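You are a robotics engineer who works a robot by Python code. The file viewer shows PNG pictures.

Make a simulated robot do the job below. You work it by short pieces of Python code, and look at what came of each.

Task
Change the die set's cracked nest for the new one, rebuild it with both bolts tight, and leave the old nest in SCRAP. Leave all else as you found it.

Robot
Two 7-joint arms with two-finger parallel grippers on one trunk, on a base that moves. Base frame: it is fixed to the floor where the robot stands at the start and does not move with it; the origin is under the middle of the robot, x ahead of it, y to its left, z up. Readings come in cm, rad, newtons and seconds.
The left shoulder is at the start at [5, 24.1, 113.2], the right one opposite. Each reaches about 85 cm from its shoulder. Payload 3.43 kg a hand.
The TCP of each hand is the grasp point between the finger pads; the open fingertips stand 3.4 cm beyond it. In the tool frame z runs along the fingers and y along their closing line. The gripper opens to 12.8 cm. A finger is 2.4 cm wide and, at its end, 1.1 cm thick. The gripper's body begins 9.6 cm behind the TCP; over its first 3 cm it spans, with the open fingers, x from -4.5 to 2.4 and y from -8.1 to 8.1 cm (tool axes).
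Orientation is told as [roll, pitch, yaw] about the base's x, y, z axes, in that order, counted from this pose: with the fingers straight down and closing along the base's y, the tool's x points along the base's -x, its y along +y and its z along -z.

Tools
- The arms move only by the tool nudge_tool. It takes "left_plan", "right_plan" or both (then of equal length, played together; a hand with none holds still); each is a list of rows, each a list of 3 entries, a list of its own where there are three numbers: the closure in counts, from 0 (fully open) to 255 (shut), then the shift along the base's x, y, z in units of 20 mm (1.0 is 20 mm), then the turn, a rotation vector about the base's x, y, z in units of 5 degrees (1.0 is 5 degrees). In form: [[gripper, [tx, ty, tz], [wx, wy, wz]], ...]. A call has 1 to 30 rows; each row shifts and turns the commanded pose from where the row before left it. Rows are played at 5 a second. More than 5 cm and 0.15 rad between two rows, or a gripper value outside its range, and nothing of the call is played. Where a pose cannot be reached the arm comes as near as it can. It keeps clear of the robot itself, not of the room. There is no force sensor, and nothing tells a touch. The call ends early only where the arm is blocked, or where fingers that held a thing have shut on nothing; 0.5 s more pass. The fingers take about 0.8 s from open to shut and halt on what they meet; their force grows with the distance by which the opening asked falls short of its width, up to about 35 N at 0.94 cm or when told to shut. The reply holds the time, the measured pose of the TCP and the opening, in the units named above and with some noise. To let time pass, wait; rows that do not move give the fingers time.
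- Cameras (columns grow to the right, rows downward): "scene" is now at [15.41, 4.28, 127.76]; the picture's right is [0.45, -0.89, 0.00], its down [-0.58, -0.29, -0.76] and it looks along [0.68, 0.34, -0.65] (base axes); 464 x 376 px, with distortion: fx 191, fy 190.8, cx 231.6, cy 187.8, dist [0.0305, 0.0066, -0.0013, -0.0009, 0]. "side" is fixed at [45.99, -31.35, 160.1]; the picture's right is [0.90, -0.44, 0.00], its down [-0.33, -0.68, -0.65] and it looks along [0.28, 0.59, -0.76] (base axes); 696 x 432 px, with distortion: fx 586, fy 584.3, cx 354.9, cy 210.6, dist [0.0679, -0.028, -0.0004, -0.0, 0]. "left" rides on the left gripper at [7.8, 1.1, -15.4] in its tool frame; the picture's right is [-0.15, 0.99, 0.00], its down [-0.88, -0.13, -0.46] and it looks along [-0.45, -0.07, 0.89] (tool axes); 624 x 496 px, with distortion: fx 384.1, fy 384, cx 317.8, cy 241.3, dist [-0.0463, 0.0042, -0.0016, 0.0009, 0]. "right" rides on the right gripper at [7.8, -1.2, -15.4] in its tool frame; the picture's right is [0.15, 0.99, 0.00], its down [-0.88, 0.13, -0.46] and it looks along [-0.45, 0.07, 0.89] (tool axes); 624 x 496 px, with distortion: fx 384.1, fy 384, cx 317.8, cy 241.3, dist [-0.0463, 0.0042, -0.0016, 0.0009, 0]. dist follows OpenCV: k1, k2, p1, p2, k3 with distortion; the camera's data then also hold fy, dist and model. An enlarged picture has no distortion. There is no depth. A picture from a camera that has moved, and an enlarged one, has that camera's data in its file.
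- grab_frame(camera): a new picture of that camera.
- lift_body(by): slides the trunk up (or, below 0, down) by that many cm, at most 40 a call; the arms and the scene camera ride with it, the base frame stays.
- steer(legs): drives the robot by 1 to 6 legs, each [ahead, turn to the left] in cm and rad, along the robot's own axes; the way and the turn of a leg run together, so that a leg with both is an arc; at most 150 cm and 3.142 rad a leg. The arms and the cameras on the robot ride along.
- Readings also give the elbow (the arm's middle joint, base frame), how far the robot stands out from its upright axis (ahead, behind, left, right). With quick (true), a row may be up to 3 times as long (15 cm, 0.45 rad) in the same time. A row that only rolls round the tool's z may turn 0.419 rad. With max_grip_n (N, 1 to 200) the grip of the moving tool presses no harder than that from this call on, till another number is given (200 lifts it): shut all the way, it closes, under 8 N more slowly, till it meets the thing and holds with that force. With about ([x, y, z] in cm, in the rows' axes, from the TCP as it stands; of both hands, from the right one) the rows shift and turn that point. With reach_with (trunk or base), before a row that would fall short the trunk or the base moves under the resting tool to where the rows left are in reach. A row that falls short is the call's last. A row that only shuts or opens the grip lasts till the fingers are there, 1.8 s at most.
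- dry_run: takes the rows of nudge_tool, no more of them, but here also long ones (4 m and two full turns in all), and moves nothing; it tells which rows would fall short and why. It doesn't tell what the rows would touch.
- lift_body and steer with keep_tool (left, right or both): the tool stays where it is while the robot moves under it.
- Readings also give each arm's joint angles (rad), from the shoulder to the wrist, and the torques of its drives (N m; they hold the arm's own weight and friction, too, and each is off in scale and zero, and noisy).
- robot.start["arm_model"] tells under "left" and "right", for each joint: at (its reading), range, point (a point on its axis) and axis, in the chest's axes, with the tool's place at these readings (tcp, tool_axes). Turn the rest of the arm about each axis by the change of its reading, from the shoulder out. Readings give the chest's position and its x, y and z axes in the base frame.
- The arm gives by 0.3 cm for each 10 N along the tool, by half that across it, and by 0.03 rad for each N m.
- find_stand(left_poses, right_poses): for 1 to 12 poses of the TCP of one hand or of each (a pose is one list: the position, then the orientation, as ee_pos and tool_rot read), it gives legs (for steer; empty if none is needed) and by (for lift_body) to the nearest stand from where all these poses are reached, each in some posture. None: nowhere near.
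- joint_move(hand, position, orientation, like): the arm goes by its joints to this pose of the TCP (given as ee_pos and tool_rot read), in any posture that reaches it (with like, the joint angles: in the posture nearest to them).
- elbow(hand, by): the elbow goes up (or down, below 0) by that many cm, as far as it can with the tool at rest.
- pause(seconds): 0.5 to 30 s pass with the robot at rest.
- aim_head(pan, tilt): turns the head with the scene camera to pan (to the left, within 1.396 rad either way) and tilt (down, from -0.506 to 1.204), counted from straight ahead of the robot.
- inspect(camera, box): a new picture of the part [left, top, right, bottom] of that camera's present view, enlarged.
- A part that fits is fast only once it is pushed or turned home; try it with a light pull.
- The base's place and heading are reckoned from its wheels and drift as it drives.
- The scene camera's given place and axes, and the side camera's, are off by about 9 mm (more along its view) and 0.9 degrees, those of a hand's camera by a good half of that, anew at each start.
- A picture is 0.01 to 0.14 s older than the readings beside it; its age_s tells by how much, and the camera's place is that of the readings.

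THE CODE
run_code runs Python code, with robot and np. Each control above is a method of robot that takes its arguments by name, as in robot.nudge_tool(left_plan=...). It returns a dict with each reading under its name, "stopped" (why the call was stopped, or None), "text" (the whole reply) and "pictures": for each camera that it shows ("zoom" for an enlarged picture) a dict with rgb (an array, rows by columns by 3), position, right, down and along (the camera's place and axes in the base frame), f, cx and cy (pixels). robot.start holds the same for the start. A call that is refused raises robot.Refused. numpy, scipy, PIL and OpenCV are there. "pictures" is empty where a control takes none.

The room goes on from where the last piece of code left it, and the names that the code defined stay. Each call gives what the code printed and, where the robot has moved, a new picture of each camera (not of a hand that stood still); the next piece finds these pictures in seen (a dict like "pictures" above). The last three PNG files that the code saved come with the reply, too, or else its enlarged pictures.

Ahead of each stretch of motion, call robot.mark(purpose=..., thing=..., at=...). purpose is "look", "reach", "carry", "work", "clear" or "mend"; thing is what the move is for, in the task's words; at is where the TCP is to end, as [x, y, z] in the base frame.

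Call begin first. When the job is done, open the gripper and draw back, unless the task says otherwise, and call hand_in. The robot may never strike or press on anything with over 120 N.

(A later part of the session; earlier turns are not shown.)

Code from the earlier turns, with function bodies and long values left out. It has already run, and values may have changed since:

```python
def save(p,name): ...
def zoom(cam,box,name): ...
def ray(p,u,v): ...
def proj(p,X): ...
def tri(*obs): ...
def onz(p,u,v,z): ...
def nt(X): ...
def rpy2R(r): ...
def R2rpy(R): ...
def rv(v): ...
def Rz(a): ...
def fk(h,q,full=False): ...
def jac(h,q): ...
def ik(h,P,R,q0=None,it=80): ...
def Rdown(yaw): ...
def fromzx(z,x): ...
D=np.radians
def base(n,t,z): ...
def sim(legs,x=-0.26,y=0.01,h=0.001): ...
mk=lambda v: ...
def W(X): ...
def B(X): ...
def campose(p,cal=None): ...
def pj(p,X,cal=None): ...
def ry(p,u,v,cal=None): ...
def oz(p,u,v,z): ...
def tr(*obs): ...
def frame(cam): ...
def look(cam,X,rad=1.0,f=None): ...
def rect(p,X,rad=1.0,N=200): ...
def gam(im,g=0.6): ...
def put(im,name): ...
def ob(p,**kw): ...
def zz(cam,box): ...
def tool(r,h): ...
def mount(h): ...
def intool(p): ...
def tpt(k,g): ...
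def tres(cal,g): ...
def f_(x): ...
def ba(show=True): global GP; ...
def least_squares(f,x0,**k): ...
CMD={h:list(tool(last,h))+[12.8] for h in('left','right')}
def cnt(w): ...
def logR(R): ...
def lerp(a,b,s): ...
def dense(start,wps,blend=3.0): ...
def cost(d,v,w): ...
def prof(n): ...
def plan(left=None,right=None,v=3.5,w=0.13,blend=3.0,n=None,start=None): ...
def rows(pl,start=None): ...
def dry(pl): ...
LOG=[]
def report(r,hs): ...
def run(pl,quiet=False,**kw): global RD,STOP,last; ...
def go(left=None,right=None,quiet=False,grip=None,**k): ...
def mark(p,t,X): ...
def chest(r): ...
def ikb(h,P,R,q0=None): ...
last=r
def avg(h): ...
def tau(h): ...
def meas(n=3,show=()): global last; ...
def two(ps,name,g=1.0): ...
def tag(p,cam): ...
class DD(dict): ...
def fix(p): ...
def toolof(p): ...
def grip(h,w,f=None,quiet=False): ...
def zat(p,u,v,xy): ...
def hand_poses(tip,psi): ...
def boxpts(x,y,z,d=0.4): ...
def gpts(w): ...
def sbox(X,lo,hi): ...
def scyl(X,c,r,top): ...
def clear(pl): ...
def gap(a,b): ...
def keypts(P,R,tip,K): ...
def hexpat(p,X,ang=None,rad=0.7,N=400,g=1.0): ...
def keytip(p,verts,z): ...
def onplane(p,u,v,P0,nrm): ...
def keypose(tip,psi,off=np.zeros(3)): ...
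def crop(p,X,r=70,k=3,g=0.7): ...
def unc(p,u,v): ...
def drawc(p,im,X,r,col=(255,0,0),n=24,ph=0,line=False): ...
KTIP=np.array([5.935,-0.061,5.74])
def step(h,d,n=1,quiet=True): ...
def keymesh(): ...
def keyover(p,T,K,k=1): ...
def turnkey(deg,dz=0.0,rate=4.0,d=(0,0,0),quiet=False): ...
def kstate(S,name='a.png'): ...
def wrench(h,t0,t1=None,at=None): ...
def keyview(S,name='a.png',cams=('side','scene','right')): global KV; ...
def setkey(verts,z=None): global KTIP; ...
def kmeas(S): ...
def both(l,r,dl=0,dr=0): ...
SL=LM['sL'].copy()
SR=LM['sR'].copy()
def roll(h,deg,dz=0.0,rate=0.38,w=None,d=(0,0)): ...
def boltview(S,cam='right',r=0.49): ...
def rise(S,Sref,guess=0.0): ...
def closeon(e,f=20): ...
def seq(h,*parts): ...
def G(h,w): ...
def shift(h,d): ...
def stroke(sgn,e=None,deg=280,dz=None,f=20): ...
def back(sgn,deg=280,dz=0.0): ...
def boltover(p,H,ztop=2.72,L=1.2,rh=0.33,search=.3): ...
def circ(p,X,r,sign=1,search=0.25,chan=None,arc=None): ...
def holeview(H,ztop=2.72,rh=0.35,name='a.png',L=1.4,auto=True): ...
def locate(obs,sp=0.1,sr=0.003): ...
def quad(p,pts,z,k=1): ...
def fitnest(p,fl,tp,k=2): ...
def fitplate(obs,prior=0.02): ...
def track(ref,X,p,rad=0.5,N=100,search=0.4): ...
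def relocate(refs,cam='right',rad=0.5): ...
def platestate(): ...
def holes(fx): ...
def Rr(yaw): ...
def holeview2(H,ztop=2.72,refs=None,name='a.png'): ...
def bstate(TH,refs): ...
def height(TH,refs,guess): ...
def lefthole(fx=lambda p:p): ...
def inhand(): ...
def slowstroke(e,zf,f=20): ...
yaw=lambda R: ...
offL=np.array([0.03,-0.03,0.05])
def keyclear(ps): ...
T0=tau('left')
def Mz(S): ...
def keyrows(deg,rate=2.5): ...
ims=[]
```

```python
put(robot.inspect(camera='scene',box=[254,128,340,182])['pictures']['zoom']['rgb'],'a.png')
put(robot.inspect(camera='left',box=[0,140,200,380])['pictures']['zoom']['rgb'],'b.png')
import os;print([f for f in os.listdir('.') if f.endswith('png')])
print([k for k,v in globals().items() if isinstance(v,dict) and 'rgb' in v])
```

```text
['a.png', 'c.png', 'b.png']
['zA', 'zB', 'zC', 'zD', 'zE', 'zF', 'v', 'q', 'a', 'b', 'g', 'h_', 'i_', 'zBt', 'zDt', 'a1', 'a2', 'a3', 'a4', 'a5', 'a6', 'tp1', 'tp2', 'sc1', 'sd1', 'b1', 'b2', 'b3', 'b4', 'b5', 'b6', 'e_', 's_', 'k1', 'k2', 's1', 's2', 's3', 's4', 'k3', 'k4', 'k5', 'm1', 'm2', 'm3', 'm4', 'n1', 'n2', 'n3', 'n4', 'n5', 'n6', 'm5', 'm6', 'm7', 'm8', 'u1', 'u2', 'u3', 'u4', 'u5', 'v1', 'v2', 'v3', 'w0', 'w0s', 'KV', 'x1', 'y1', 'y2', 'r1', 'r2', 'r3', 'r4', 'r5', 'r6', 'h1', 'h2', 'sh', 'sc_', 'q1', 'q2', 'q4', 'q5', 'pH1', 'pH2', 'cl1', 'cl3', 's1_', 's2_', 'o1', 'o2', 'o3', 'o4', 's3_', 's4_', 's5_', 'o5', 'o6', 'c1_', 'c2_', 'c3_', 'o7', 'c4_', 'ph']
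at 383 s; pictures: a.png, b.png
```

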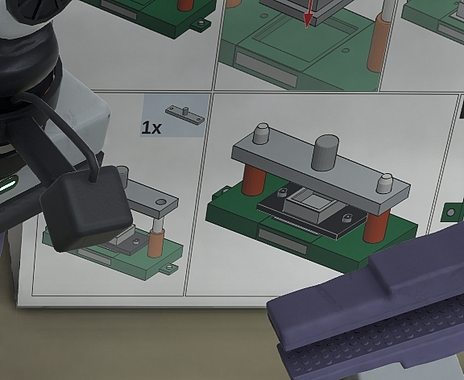

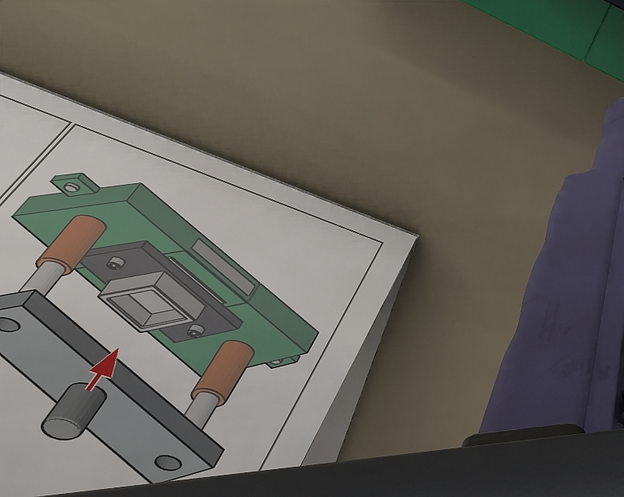

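```python
ims=[]
for k in range(4):
    turnkey(-6,rate=3,quiet=True);ims.append(kmeas(SR));print('   ',last['left_joint torques'],last['left_joint angles'])
    if abs(Mz(SR))>1.0: break
put(np.hstack(ims[-4:]),'a.png')
```

```text
psi 30.0 lag mrad 5.0 bolt in tool [ 5.91 -0.09  5.41] Ft [ 3.1 -1.8 -0.9] Mz -0.84 t7 -0.67 open 0.39
    [18.07, -4.37, 4.08, 1.77, -0.01, 0.45, -0.67] [1.398, -0.26, -1.628, 0.904, 1.464, -1.454, 1.484]
psi 24.0 lag mrad 7.6 bolt in tool [ 5.9  -0.11  5.48] Ft [ 1.4 -3.6  0.1] Mz -0.89 t7 -0.61 open 0.39
    [18.73, -3.24, 3.84, 1.73, -0.36, 0.98, -0.61] [1.396, -0.305, -1.627, 0.831, 1.466, -1.466, 1.353]
psi 18.0 lag mrad 88.3 bolt in tool [ 5.91 -0.12  5.39] Ft [ 1.3 -2.6 -0.4] Mz -0.9 t7 -0.69 open 0.39
    [18.8, -3.35, 3.67, 1.23, -0.39, 0.67, -0.69] [1.396, -0.311, -1.625, 0.82, 1.466, -1.466, 1.325]
psi 12.0 lag mrad 191.0 bolt in tool [ 5.9  -0.12  5.39] Ft [ 0.9 -2.8 -1.2] Mz -0.85 t7 -0.61 open 0.39
    [19.39, -3.19, 3.86, 1.73, -0.54, 0.74, -0.61] [1.396, -0.311, -1.625, 0.82, 1.466, -1.466, 1.325]
at 387 s; pictures: scene, left, side, a.png
```

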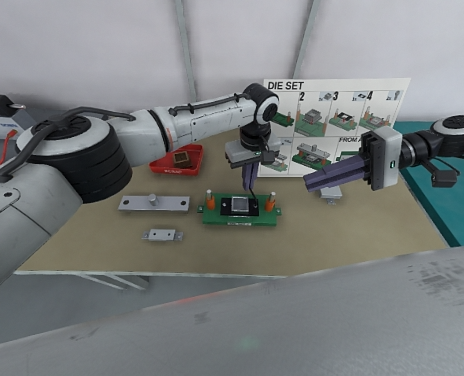

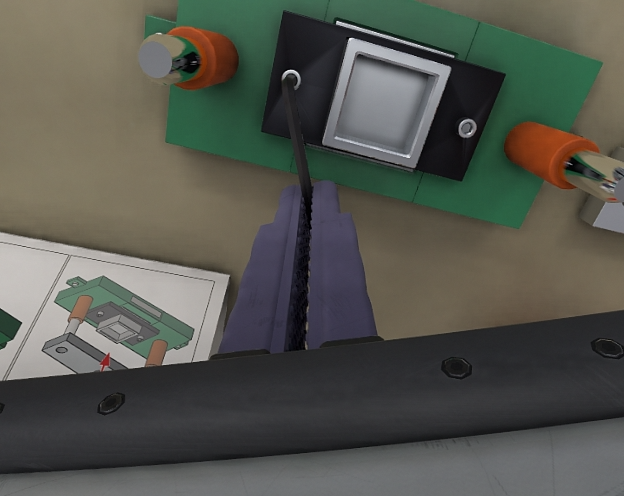

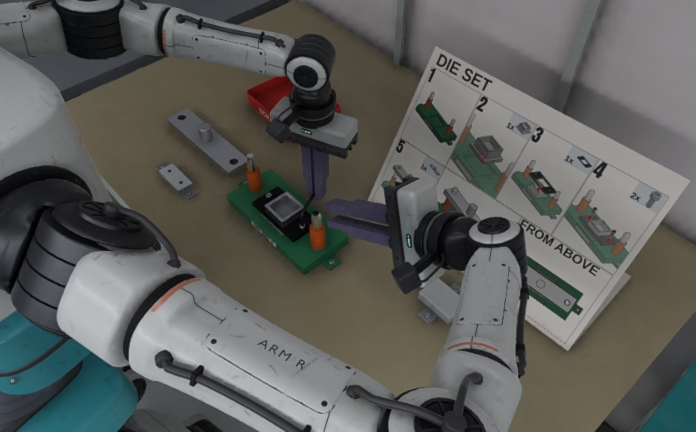

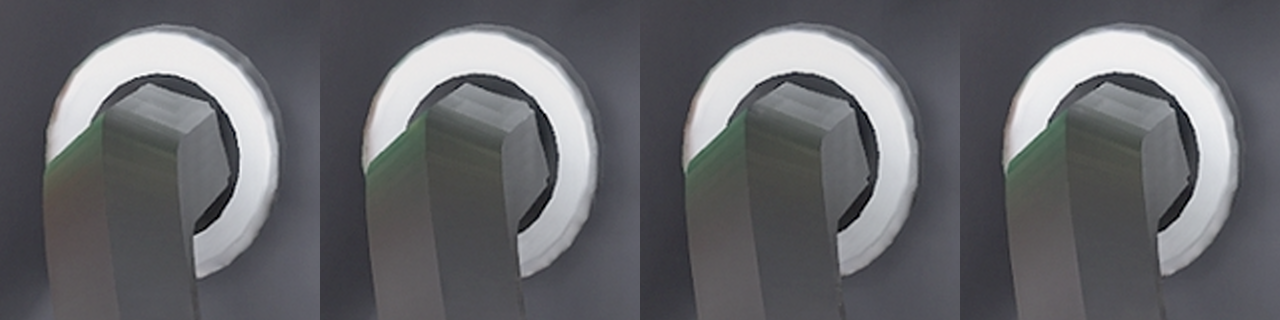

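```python
print(LOG[-2][1]['text']); print('----'); print(last['text'])
P,R=avg('left');print(P,yaw(R),CMD['left'][0],yaw(CMD['left'][1]))
d=keyview(SR)
```

```text
t: 386.3
left_ee_pos: [71.08, 33.09, 86.72]
left_tool_rot: [0.004, 0.021, 0.694]
left_opening: 0.39
left_joint angles: [1.396, -0.311, -1.625, 0.82, 1.466, -1.466, 1.325]
left_joint torques: [18.8, -3.35, 3.67, 1.23, -0.39, 0.67, -0.69]
left_elbow: [46.1, 49.48, 113.95]
left hand out of reach, approached as far as the arm can: row 2 (row 2: the arm would meet the robot's body; short by 0.3 cm and 0.052 rad)
right_ee_pos: [69.12, 16.16, 96.72]
right_tool_rot: [1.113, 0.253, 0.322]
right_opening: 1.45
right_joint angles: [0.771, 1.511, -1.134, 1.794, 2.679, -1.112, 0.099]
right_joint torques: [6.41, 8.05, 5.62, 0.8, 0.9, -0.3, -0.03]
right_elbow: [57.11, -22.06, 116.65]
left joints allow a turn about the tool's z of: [4.189, -1.571]
trunk travel left (down, up): [-36.3, 3.8]
robot x, y, heading: [23.07, 21.68, 0.517]
stands out: [52.2, 28.0, 30.5, 60.5]
chest position: [23.3, 21.86, 119.3]
chest axes: [[0.8725, 0.4886, 0.0002], [-0.4886, 0.8725, -0.0003], [-0.0003, 0.0001, 1.0]]
head pan, tilt: [-0.199, 0.948]
----
t: 386.5
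left_ee_pos: [71.08, 33.09, 86.72]
left_tool_rot: [0.004, 0.021, 0.692]
left_opening: 0.39
left_joint angles: [1.396, -0.311, -1.625, 0.82, 1.466, -1.466, 1.325]
left_joint torques: [19.39, -3.19, 3.86, 1.73, -0.54, 0.74, -0.61]
left_elbow: [46.1, 49.48, 113.95]
left hand out of reach, approached as far as the arm can: row 1 (row 1: the arm would meet the robot's body; short by 0.4 cm and 0.052 rad)
right_ee_pos: [69.13, 16.16, 96.71]
right_tool_rot: [1.113, 0.253, 0.322]
right_opening: 1.45
right_joint angles: [0.771, 1.511, -1.134, 1.794, 2.679, -1.112, 0.099]
right_joint torques: [6.4, 8.06, 5.65, 0.76, 0.92, -0.31, -0.03]
right_elbow: [57.11, -22.06, 116.65]
left joints allow a turn about the tool's z of: [4.189, -1.571]
trunk travel left (down, up): [-36.3, 3.8]
robot x, y, heading: [23.07, 21.68, 0.517]
stands out: [52.2, 28.0, 30.5, 60.5]
chest position: [23.31, 21.86, 119.3]
chest axes: [[0.8725, 0.4886, 0.0002], [-0.4886, 0.8725, -0.0002], [-0.0003, 0.0001, 1.0]]
head pan, tilt: [-0.199, 0.948]
[77.591 11.269 86.72 ] 22.9 [77.958 10.221 86.684] 12.0
bolt - tip [ 0.088 -0.034  0.289] score 6.7 psi 23.0
at 387 s; pictures: a.png
```

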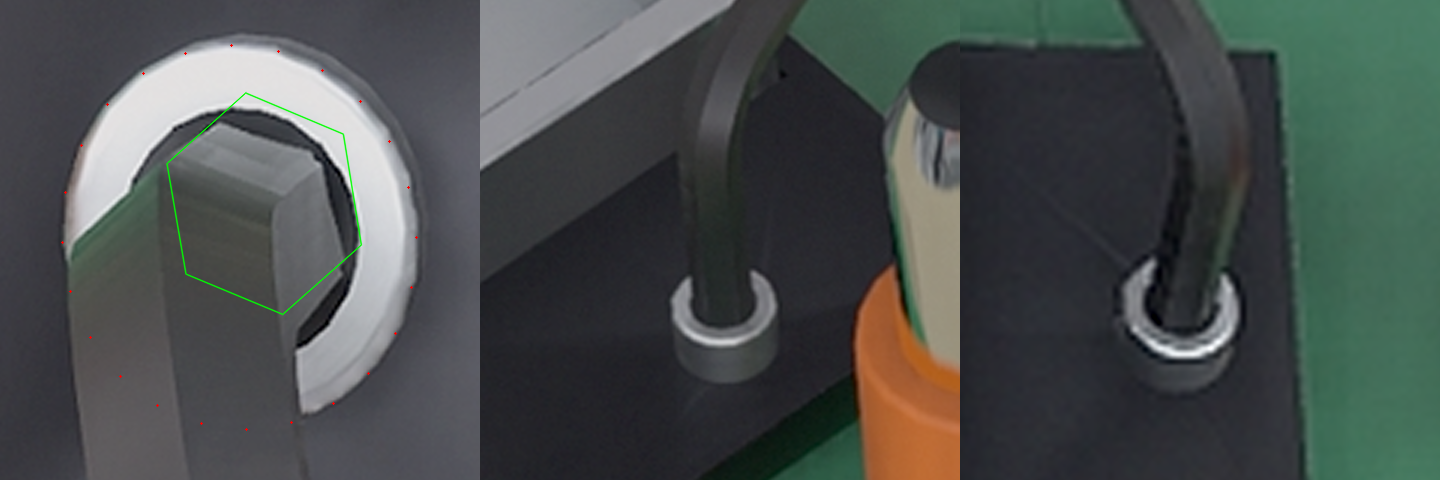

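```python
P,R,w=CMD['left'];c=P+R@KTIP;Q=Rz(D(22.7-12));CMD['left']=[c+Q@(P-c),Q@R,w];print(CMD['left'][0])
_run0=run
def run(pl,quiet=False,**kw):
    r=_run0(pl,quiet,**kw)
    if 'out of reach' in r['text'] or 'short by' in r['text']:
        print([l for l in r['text'].split('\n') if 'reach' in l or 'short' in l]);raise RuntimeError('short')
    return r
print([ (r['t'],r['chest position'][2]) for c_,r in LOG[-22:]])
turnkey(4,rate=2,quiet=True);im=kmeas(SR);print('   ',last['left_joint torques'],last['left_joint angles']);put(im,'a.png')
P,R=avg('left');print(P-CMD['left'][0],logR(R@CMD['left'][1].T)*1000)
```

```text
[77.612 11.296 86.684]
[(371.6, 119.15), (372.0, 119.15), (372.7, 119.15), (373.4, 119.15), (374.0, 119.15), (374.6, 119.15), (375.3, 119.15), (376.1, 119.19), (376.7, 119.19), (377.3, 119.19), (378.2, 119.18), (379.0, 119.19), (379.7, 119.18), (380.5, 119.18), (381.1, 119.19), (381.8, 119.18), (382.8, 119.19), (383.4, 119.18), (385.0, 119.3), (385.8, 119.3), (386.3, 119.3), (386.5, 119.3)]
psi 26.7 lag mrad -7.3 bolt in tool [ 5.91 -0.05  5.46] Ft [ 2.3  0.3 -0.3] Mz -0.15 t7 -0.1 open 0.37
    [17.44, -1.07, 3.45, 1.23, -0.28, -0.14, -0.1] [1.391, -0.279, -1.616, 0.864, 1.463, -1.459, 1.393]
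[ 0.016 -0.19   0.236] [-11.622   3.147  -7.293]
at 387 s; pictures: scene, left, side, a.png
```

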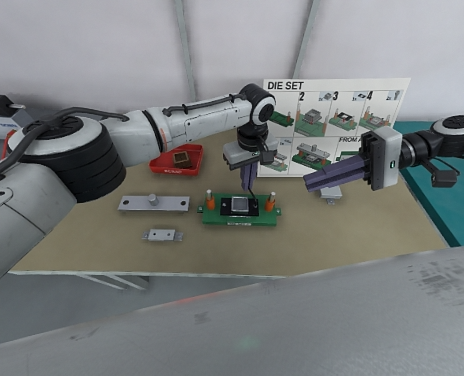

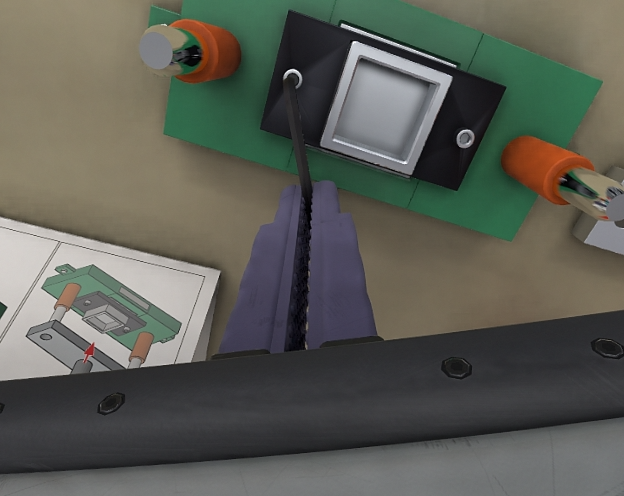

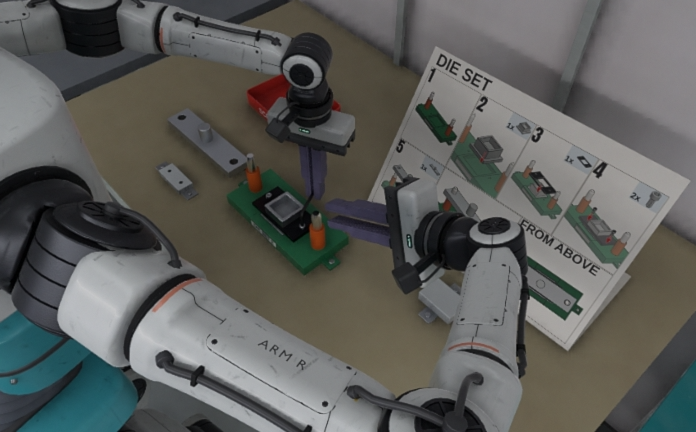

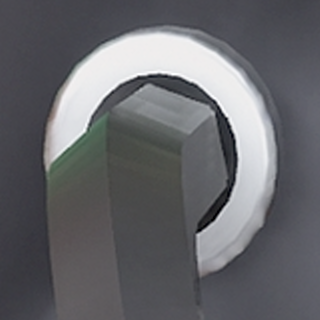

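```python
P,R,w=CMD['left']
Pk,Rk=keypose([72.05,18.33,82.15],D(0),offL)
pl=plan(left=[(P+[0,0,3.2],R,0.0),(np.r_[Pk[:2],P[2]+3.2],Rk,0.0),(Pk,Rk,0.0)],blend=1.0,v=1.8)
clear(pl);keyclear(pl['left']);dry(pl)
mark('reach','left bolt, with the hex key',Pk)
run(pl);T0=tau('left')
v=look('left',SR,1);C=circ(v,SR,.318,sign=-1,search=.3)[0];print(C)
put(hexpat(v,C,ang=D(30),rad=.55,N=400,g=.9),'b.png')
d=keyview(SL)
```

```text
left {'base': 3.56, 'nest': 1.69}
[('base', 1.1), ('nest', 1.8), ('nest', 2.0), ('nest', 1.5), ('nest', 1.5), ('nest', 1.5), ('nest', 1.9), ('nest', 2.1), ('nest', 2.0), ('base', 1.7)]
dry 10 every row is in reach
left t 389.5 P [78.114 18.545 87.66 ] dP [ 0.037  0.132 -0.024] dR mrad [3.  2.  6.5] open 0.37 
   q [1.422, -0.084, -1.618, 1.049, 1.471, -1.48, 0.925] tau [19.4, -0.82, 4.07, 0.9, -0.3, 0.17, -0.11]
[72.085  8.907 81.543]
bolt - tip [ 0.027 -0.159 -0.557] score 7.5 psi 0.2
at 390 s; pictures: scene, left, side, b.png, a.png
```

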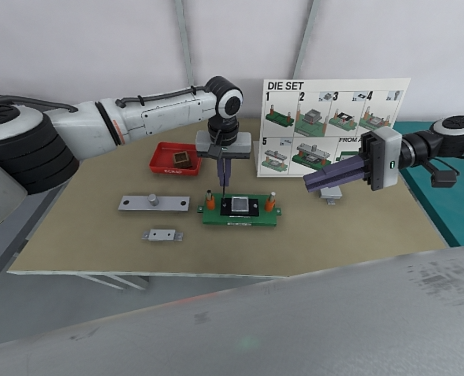

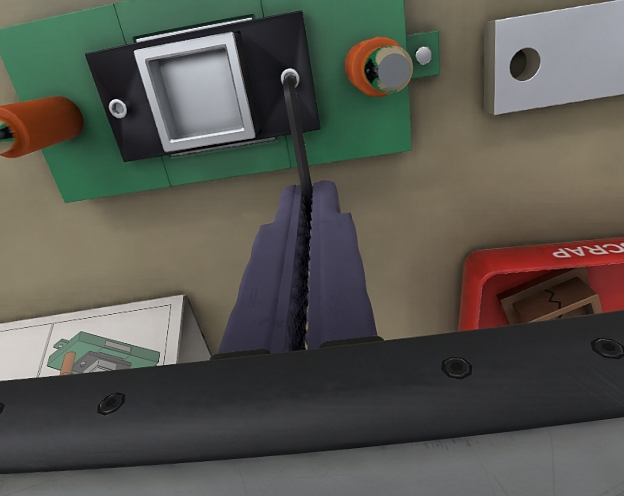

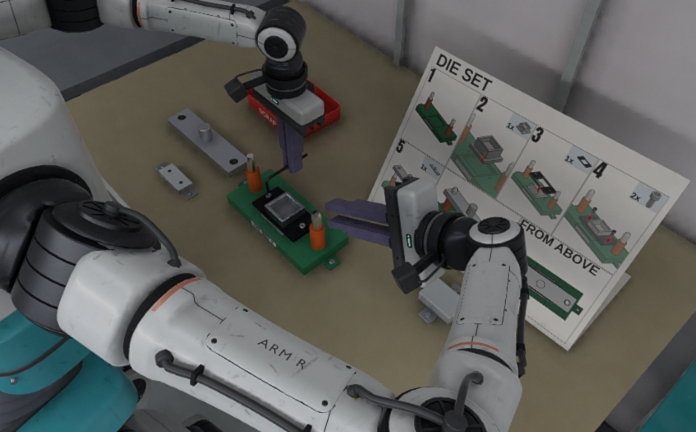

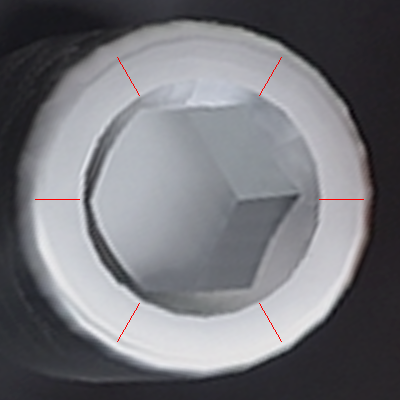

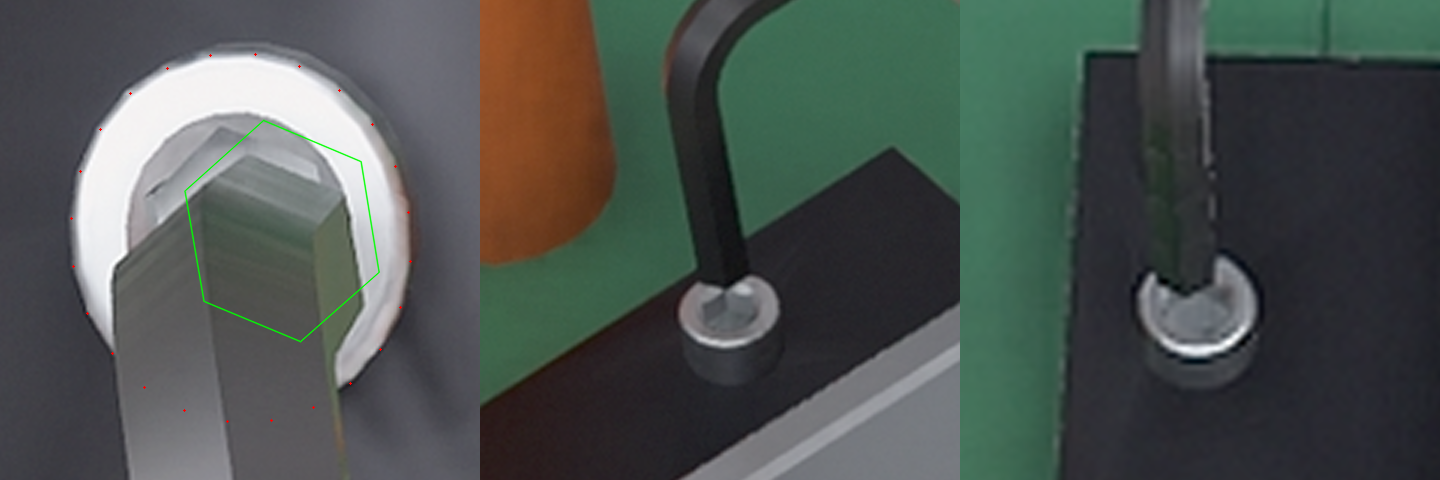

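```python
setkey([(247,155),(343,195)])
d=keyview(SL)
step('left',[d[0]*.8-0.02,d[1]*.75,-0.45],n=1)
T0=tau('left');d=keyview(SL)
```

```text
KTIP [ 5.887 -0.115  5.68 ]
bolt - tip [-0.053 -0.097 -0.556] score 7.5 psi 0.2
bolt - tip [ 0.042  0.065 -0.056] score 6.7 psi 0.4
at 390 s; pictures: scene, left, side, a.png
```

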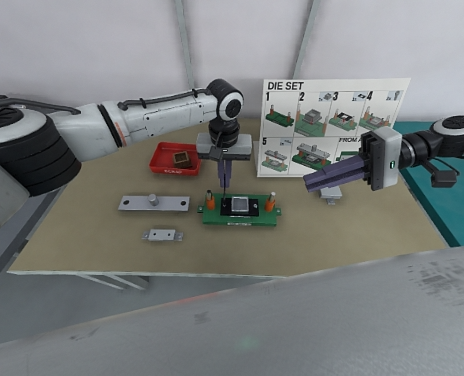

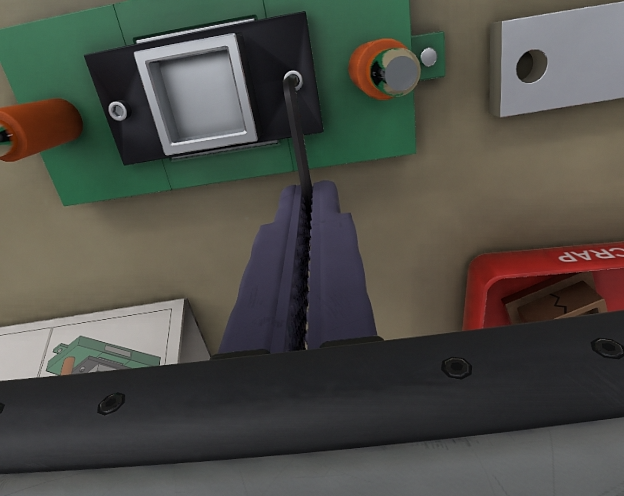

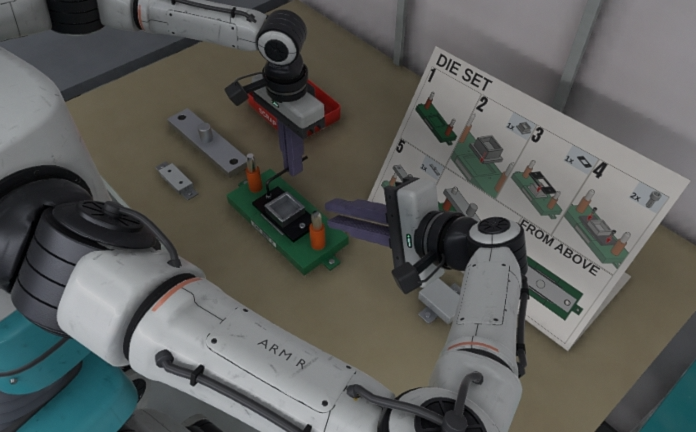

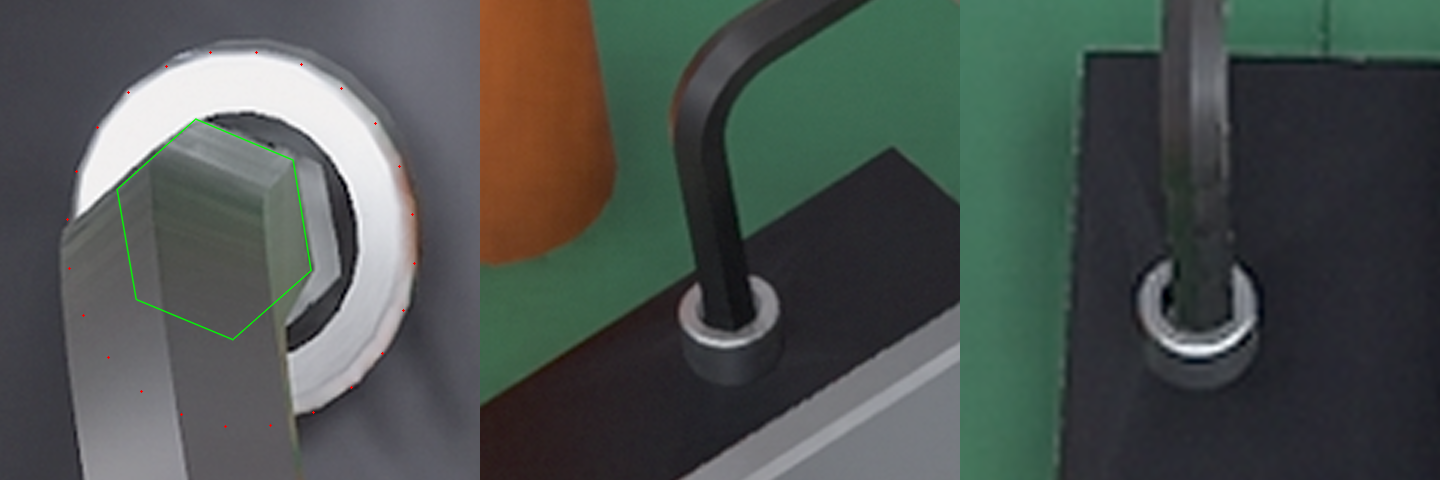

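```python
print(T0)
step('left',[0.015,0.055,-0.10],n=1)
d=kstate(SL)
```

```text
[19.64 -0.75  4.16  0.29 -0.24  0.07 -0.15]
F [-0.1 -0.4 -1.3] Ftool [ 0.1 -0.4  1.3] M at bolt [ 0.04 -0.03 -0.01]
bolt - tip [-0.004  0.025  0.007] score 7.0 psi 0.4
at 391 s; pictures: scene, side, a.png
```

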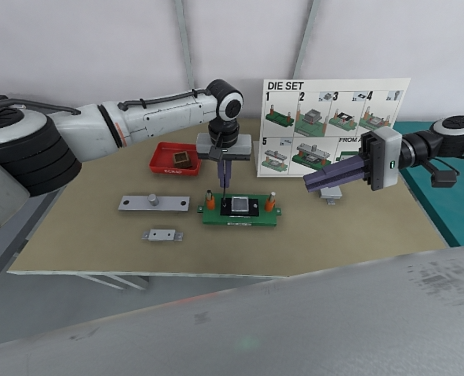

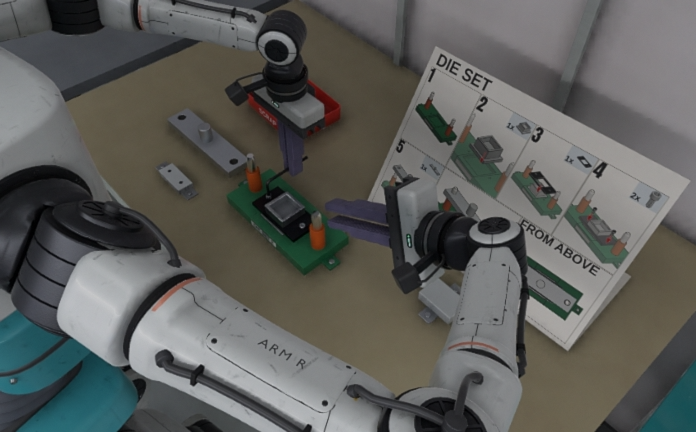

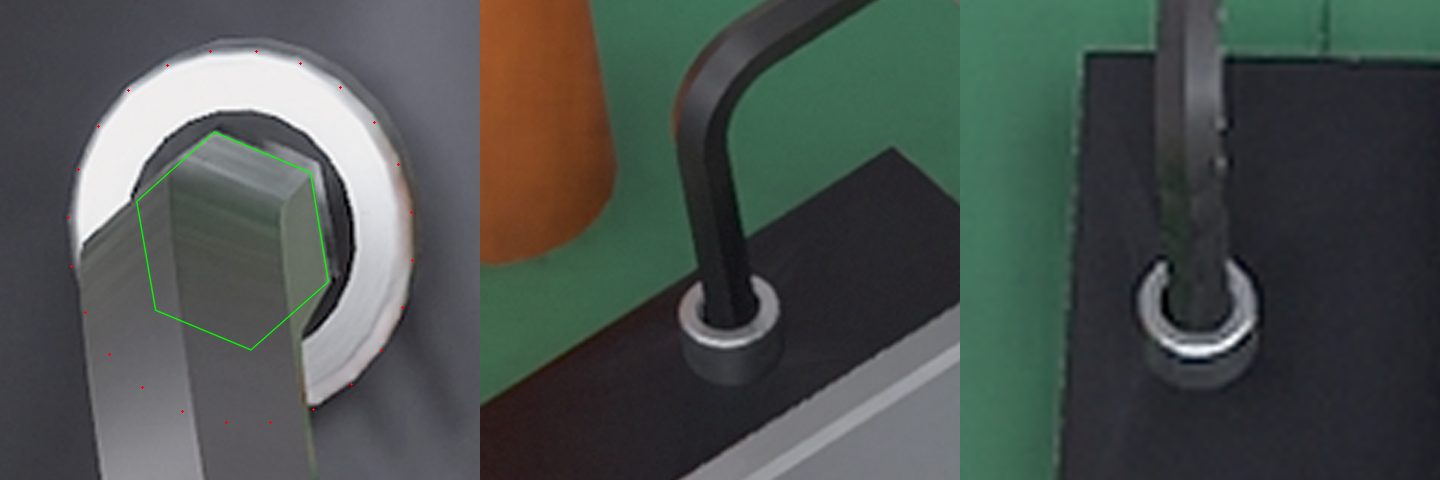

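```python
step('left',[0.0,0.02,-0.36],n=2)
d=kstate(SL);print(CMD['left'][0],last['left_joint torques']);dry({'left':keyrows(-140,5)});clear({'left':keyrows(-140,5)});keyclear(keyrows(-140,10));print(min(gap(p,CMD['right']) for p in keyrows(-140,10)))
```

```text
F [-0.5  0.3 -0.9] Ftool [0.5 0.3 0.9] M at bolt [ 0.02 -0.02  0.05]
bolt - tip [ 0.011 -0.004  0.267] score 7.3 psi 0.4
[78.029 18.415 86.774] [18.58, -0.61, 4.01, 0.86, -0.29, -0.07, -0.11]
dry 28 every row is in reach
left {'base': 3.23, 'nest': 0.84}
[('base', 0.7), ('base', 0.7), ('base', 0.7), ('base', 0.7), ('base', 0.7), ('base', 0.7), ('base', 0.7), ('base', 0.7), ('base', 0.7), ('base', 0.7), ('base', 0.7), ('base', 0.7), ('base', 0.7), ('base', 0.7)]
5.12
at 392 s; pictures: scene, side, a.png
```

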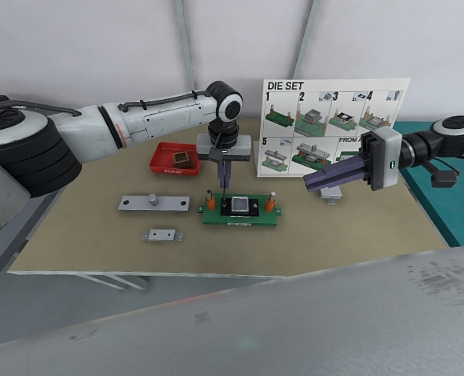

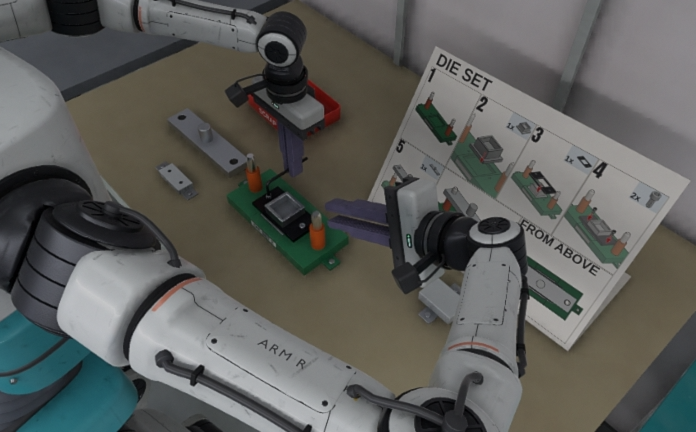

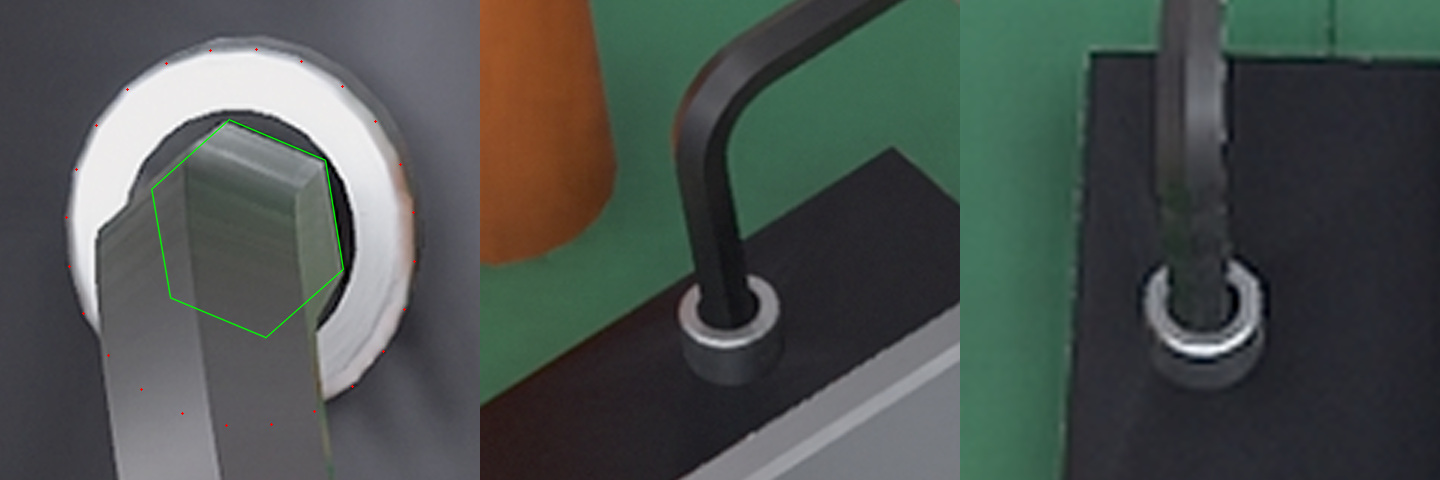

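```python
mark('work','left bolt, with the hex key',keypose(SL-[0,0,.4],D(-90))[0])
T0=(T0+tau('left'))/2
ims=[]
for dg,dz in ((-10,-0.07),(-20,0),(-20,0),(-15,0),(-15,0)):
    turnkey(dg,dz,rate=4,quiet=True);ims.append(kmeas(SL));print('   ',last['left_joint torques'],last['left_joint angles'])
    if abs(Mz(SL))>0.75 or abs(last['left_joint torques'][6])>0.75: break
put(np.hstack(ims[-4:]),'a.png')
```

```text
psi -10.0 lag mrad 7.0 bolt in tool [ 5.89 -0.07  5.42] Ft [0.  0.5 2.6] Mz 0.0 t7 -0.14 open 0.37
    [17.91, -0.51, 3.38, 1.15, -0.57, -0.01, -0.14] [1.403, -0.12, -1.621, 1.012, 1.457, -1.471, 0.756]
psi -30.0 lag mrad 11.2 bolt in tool [ 5.91 -0.06  5.39] Ft [-0.4 -0.1  1.7] Mz -0.3 t7 -0.42 open 0.37
    [17.85, -1.2, 3.96, 0.92, -0.42, 0.18, -0.42] [1.421, -0.168, -1.653, 0.998, 1.485, -1.457, 0.445]
psi -50.0 lag mrad 12.2 bolt in tool [ 5.92 -0.1   5.32] Ft [0.2 0.6 1.9] Mz -0.55 t7 -0.71 open 0.4
    [17.44, -1.98, 3.68, 0.72, -0.57, -0.01, -0.71] [1.415, -0.188, -1.653, 1.031, 1.47, -1.463, 0.154]
psi -65.0 lag mrad 17.9 bolt in tool [ 5.91 -0.14  5.37] Ft [2.1 0.1 3.2] Mz -0.76 t7 -0.91 open 0.4
    [16.14, -0.36, 3.13, 0.53, -0.37, -0.45, -0.91] [1.414, -0.185, -1.658, 1.096, 1.454, -1.463, -0.04]
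at 397 s; pictures: scene, left, side, a.png
```

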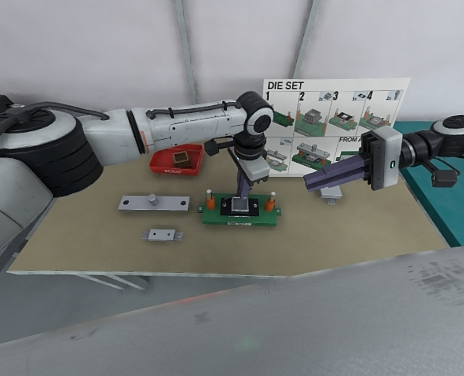

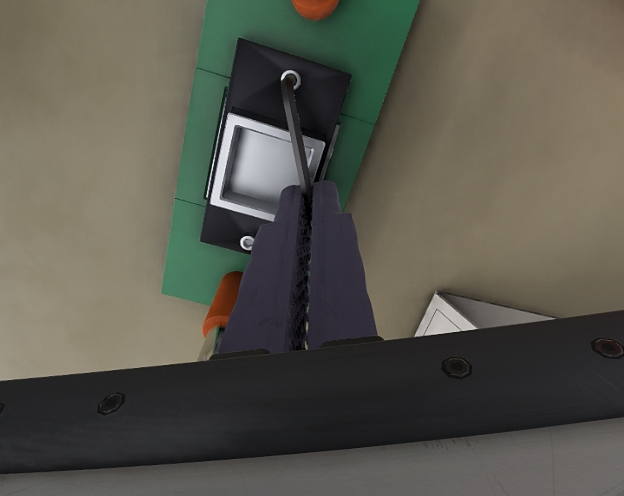

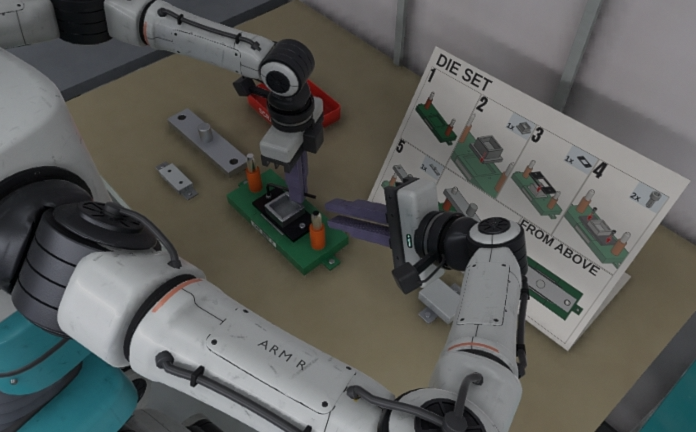

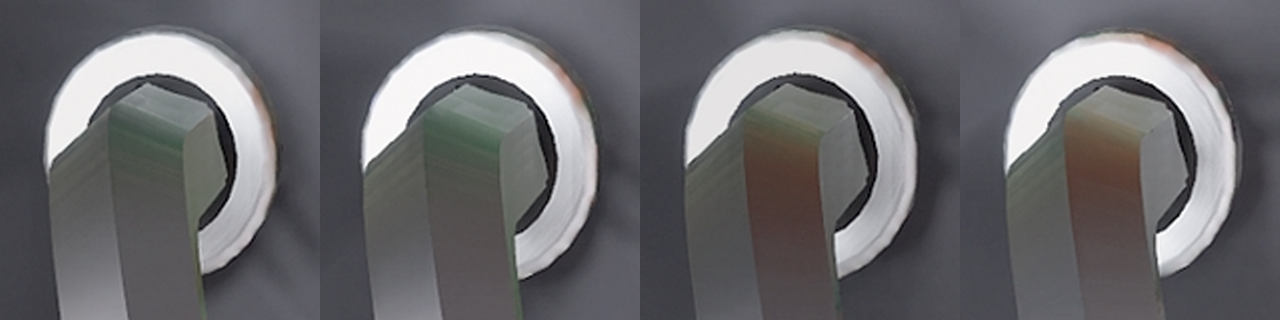

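```python
ims=[]
for k in range(4):
    turnkey(-8,0,rate=4,quiet=True);ims.append(kmeas(SL));print('   ',last['left_joint torques'],last['left_joint angles'])
    if abs(Mz(SL))>1.3 or abs(last['left_joint torques'][6])>1.4 or last['left_opening']>0.47: break
put(np.hstack(ims[-4:]),'a.png')
```

```text
psi -73.0 lag mrad 13.6 bolt in tool [ 5.91 -0.14  5.46] Ft [ 3.1 -2.5  2.1] Mz -0.83 t7 -0.83 open 0.4
    [16.41, -1.37, 2.91, 1.21, 0.23, -0.88, -0.83] [1.426, -0.183, -1.679, 1.131, 1.47, -1.452, -0.152]
psi -81.0 lag mrad 22.2 bolt in tool [ 5.92 -0.16  5.38] Ft [ 2.1 -1.9  0.3] Mz -1.02 t7 -1.06 open 0.42
    [16.56, -0.96, 3.81, 1.07, 0.02, -0.7, -1.06] [1.424, -0.175, -1.679, 1.168, 1.464, -1.45, -0.253]
psi -89.0 lag mrad 20.8 bolt in tool [ 5.92 -0.18  5.34] Ft [ 1.4 -3.2  1.9] Mz -1.12 t7 -1.05 open 0.42
    [15.66, -2.45, 3.17, 2.53, 0.25, -0.63, -1.05] [1.424, -0.162, -1.682, 1.216, 1.456, -1.45, -0.356]
psi -97.0 lag mrad 21.4 bolt in tool [ 5.92 -0.21  5.32] Ft [ 1.8 -2.4  3.8] Mz -1.18 t7 -1.16 open 0.43
    [15.07, -0.64, 2.66, 2.35, -0.03, -0.6, -1.16] [1.424, -0.145, -1.684, 1.265, 1.449, -1.447, -0.463]
at 399 s; pictures: scene, left, side, a.png
```

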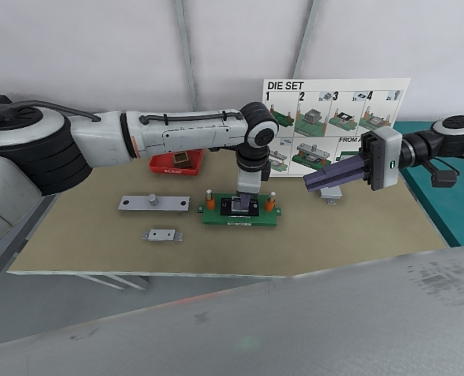

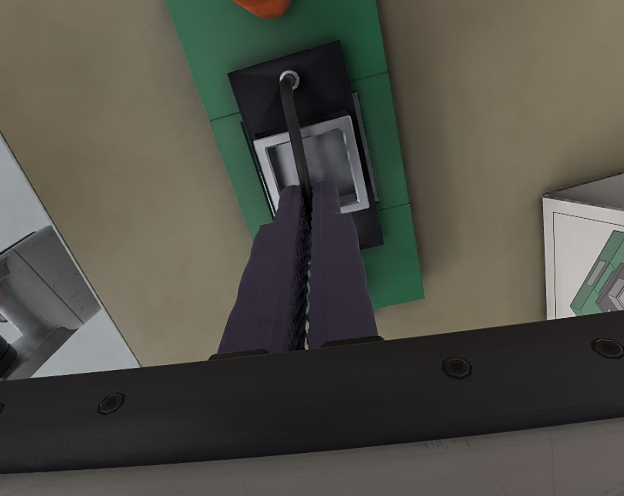

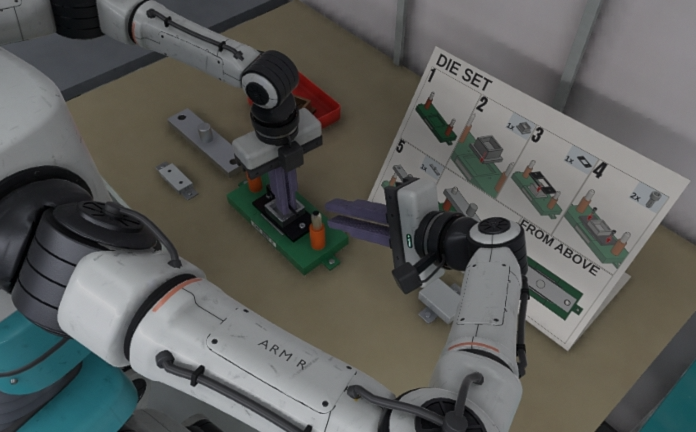

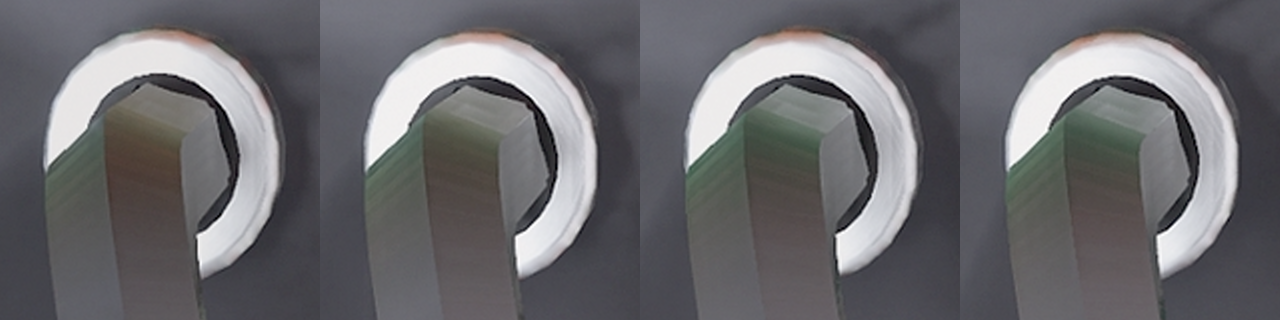

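```python
ims=[]
for k in range(6):
    turnkey(-6,0,rate=3,quiet=True);ims.append(kmeas(SL));print('   ',last['left_joint torques'],last['left_joint angles'])
    if abs(Mz(SL))>1.62 or abs(Mz(SL))<0.9 or last['left_opening']>0.5: break
put(np.hstack(ims[-4:]),'a.png')
```

```text
psi -103.0 lag mrad 23.1 bolt in tool [ 5.91 -0.26  5.39] Ft [ 1.9 -3.4  0.9] Mz -1.23 t7 -1.17 open 0.41
    [15.39, -1.57, 3.3, 1.59, 0.11, -0.98, -1.17] [1.442, -0.134, -1.703, 1.302, 1.464, -1.431, -0.541]
psi -109.0 lag mrad 26.9 bolt in tool [ 5.92 -0.26  5.37] Ft [ 1.8 -4.2  1.6] Mz -1.23 t7 -1.11 open 0.41
    [15.12, -0.66, 2.9, 2.09, 0.3, -1.1, -1.11] [1.442, -0.122, -1.705, 1.332, 1.463, -1.431, -0.623]
psi -115.0 lag mrad 18.5 bolt in tool [ 5.91 -0.3   5.36] Ft [ 1.3 -5.6  1.2] Mz -1.39 t7 -1.19 open 0.47
    [15.13, -1.51, 2.63, 2.16, 0.57, -1.33, -1.19] [1.443, -0.108, -1.709, 1.37, 1.456, -1.431, -0.71]
psi -121.0 lag mrad 21.2 bolt in tool [ 5.9  -0.38  5.36] Ft [ 0.5 -6.   1.7] Mz -1.46 t7 -1.25 open 0.53
    [14.56, -0.26, 2.68, 2.3, 0.75, -1.25, -1.25] [1.443, -0.093, -1.71, 1.405, 1.45, -1.428, -0.794]
at 402 s; pictures: scene, left, side, a.png
```

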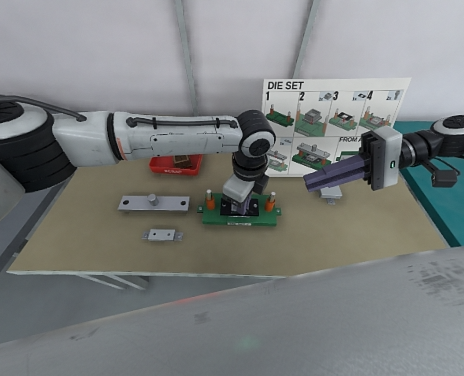

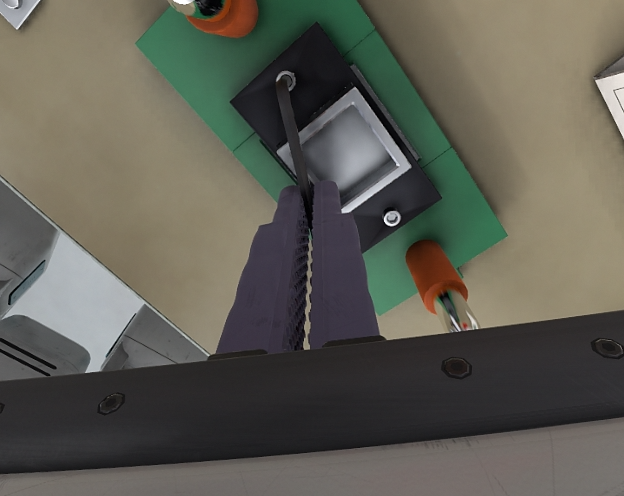

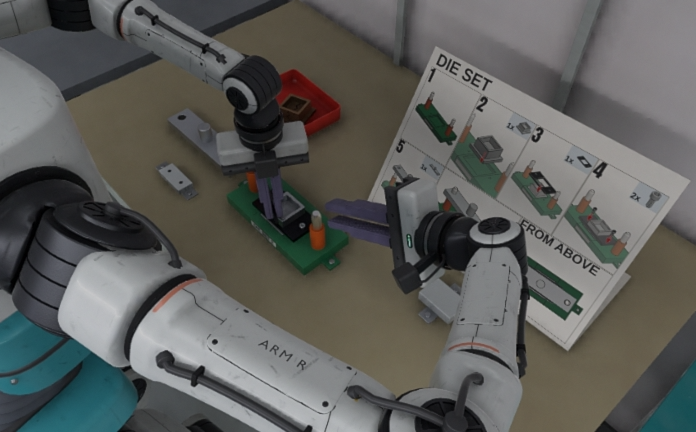

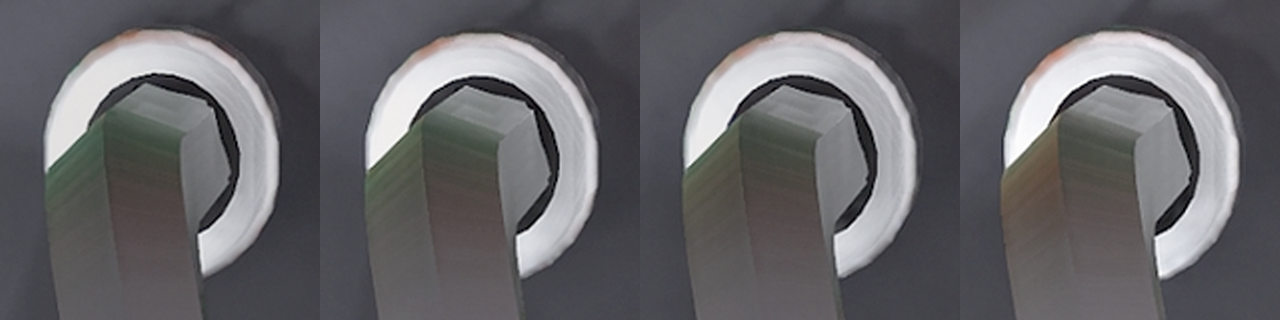

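```python
turnkey(10,0,rate=3.4,quiet=True);im=kmeas(SL);print('   ',last['left_joint torques'],last['left_joint angles']);put(im,'a.png')
```

```text
psi -111.0 lag mrad 0.9 bolt in tool [ 5.88 -0.11  5.45] Ft [2.  2.1 1.7] Mz -0.01 t7 -0.27 open 0.39
    [17.05, -0.17, 3.99, -0.47, -1.12, -0.03, -0.27] [1.435, -0.119, -1.698, 1.346, 1.454, -1.447, -0.672]
at 403 s; pictures: scene, left, side, a.png
```

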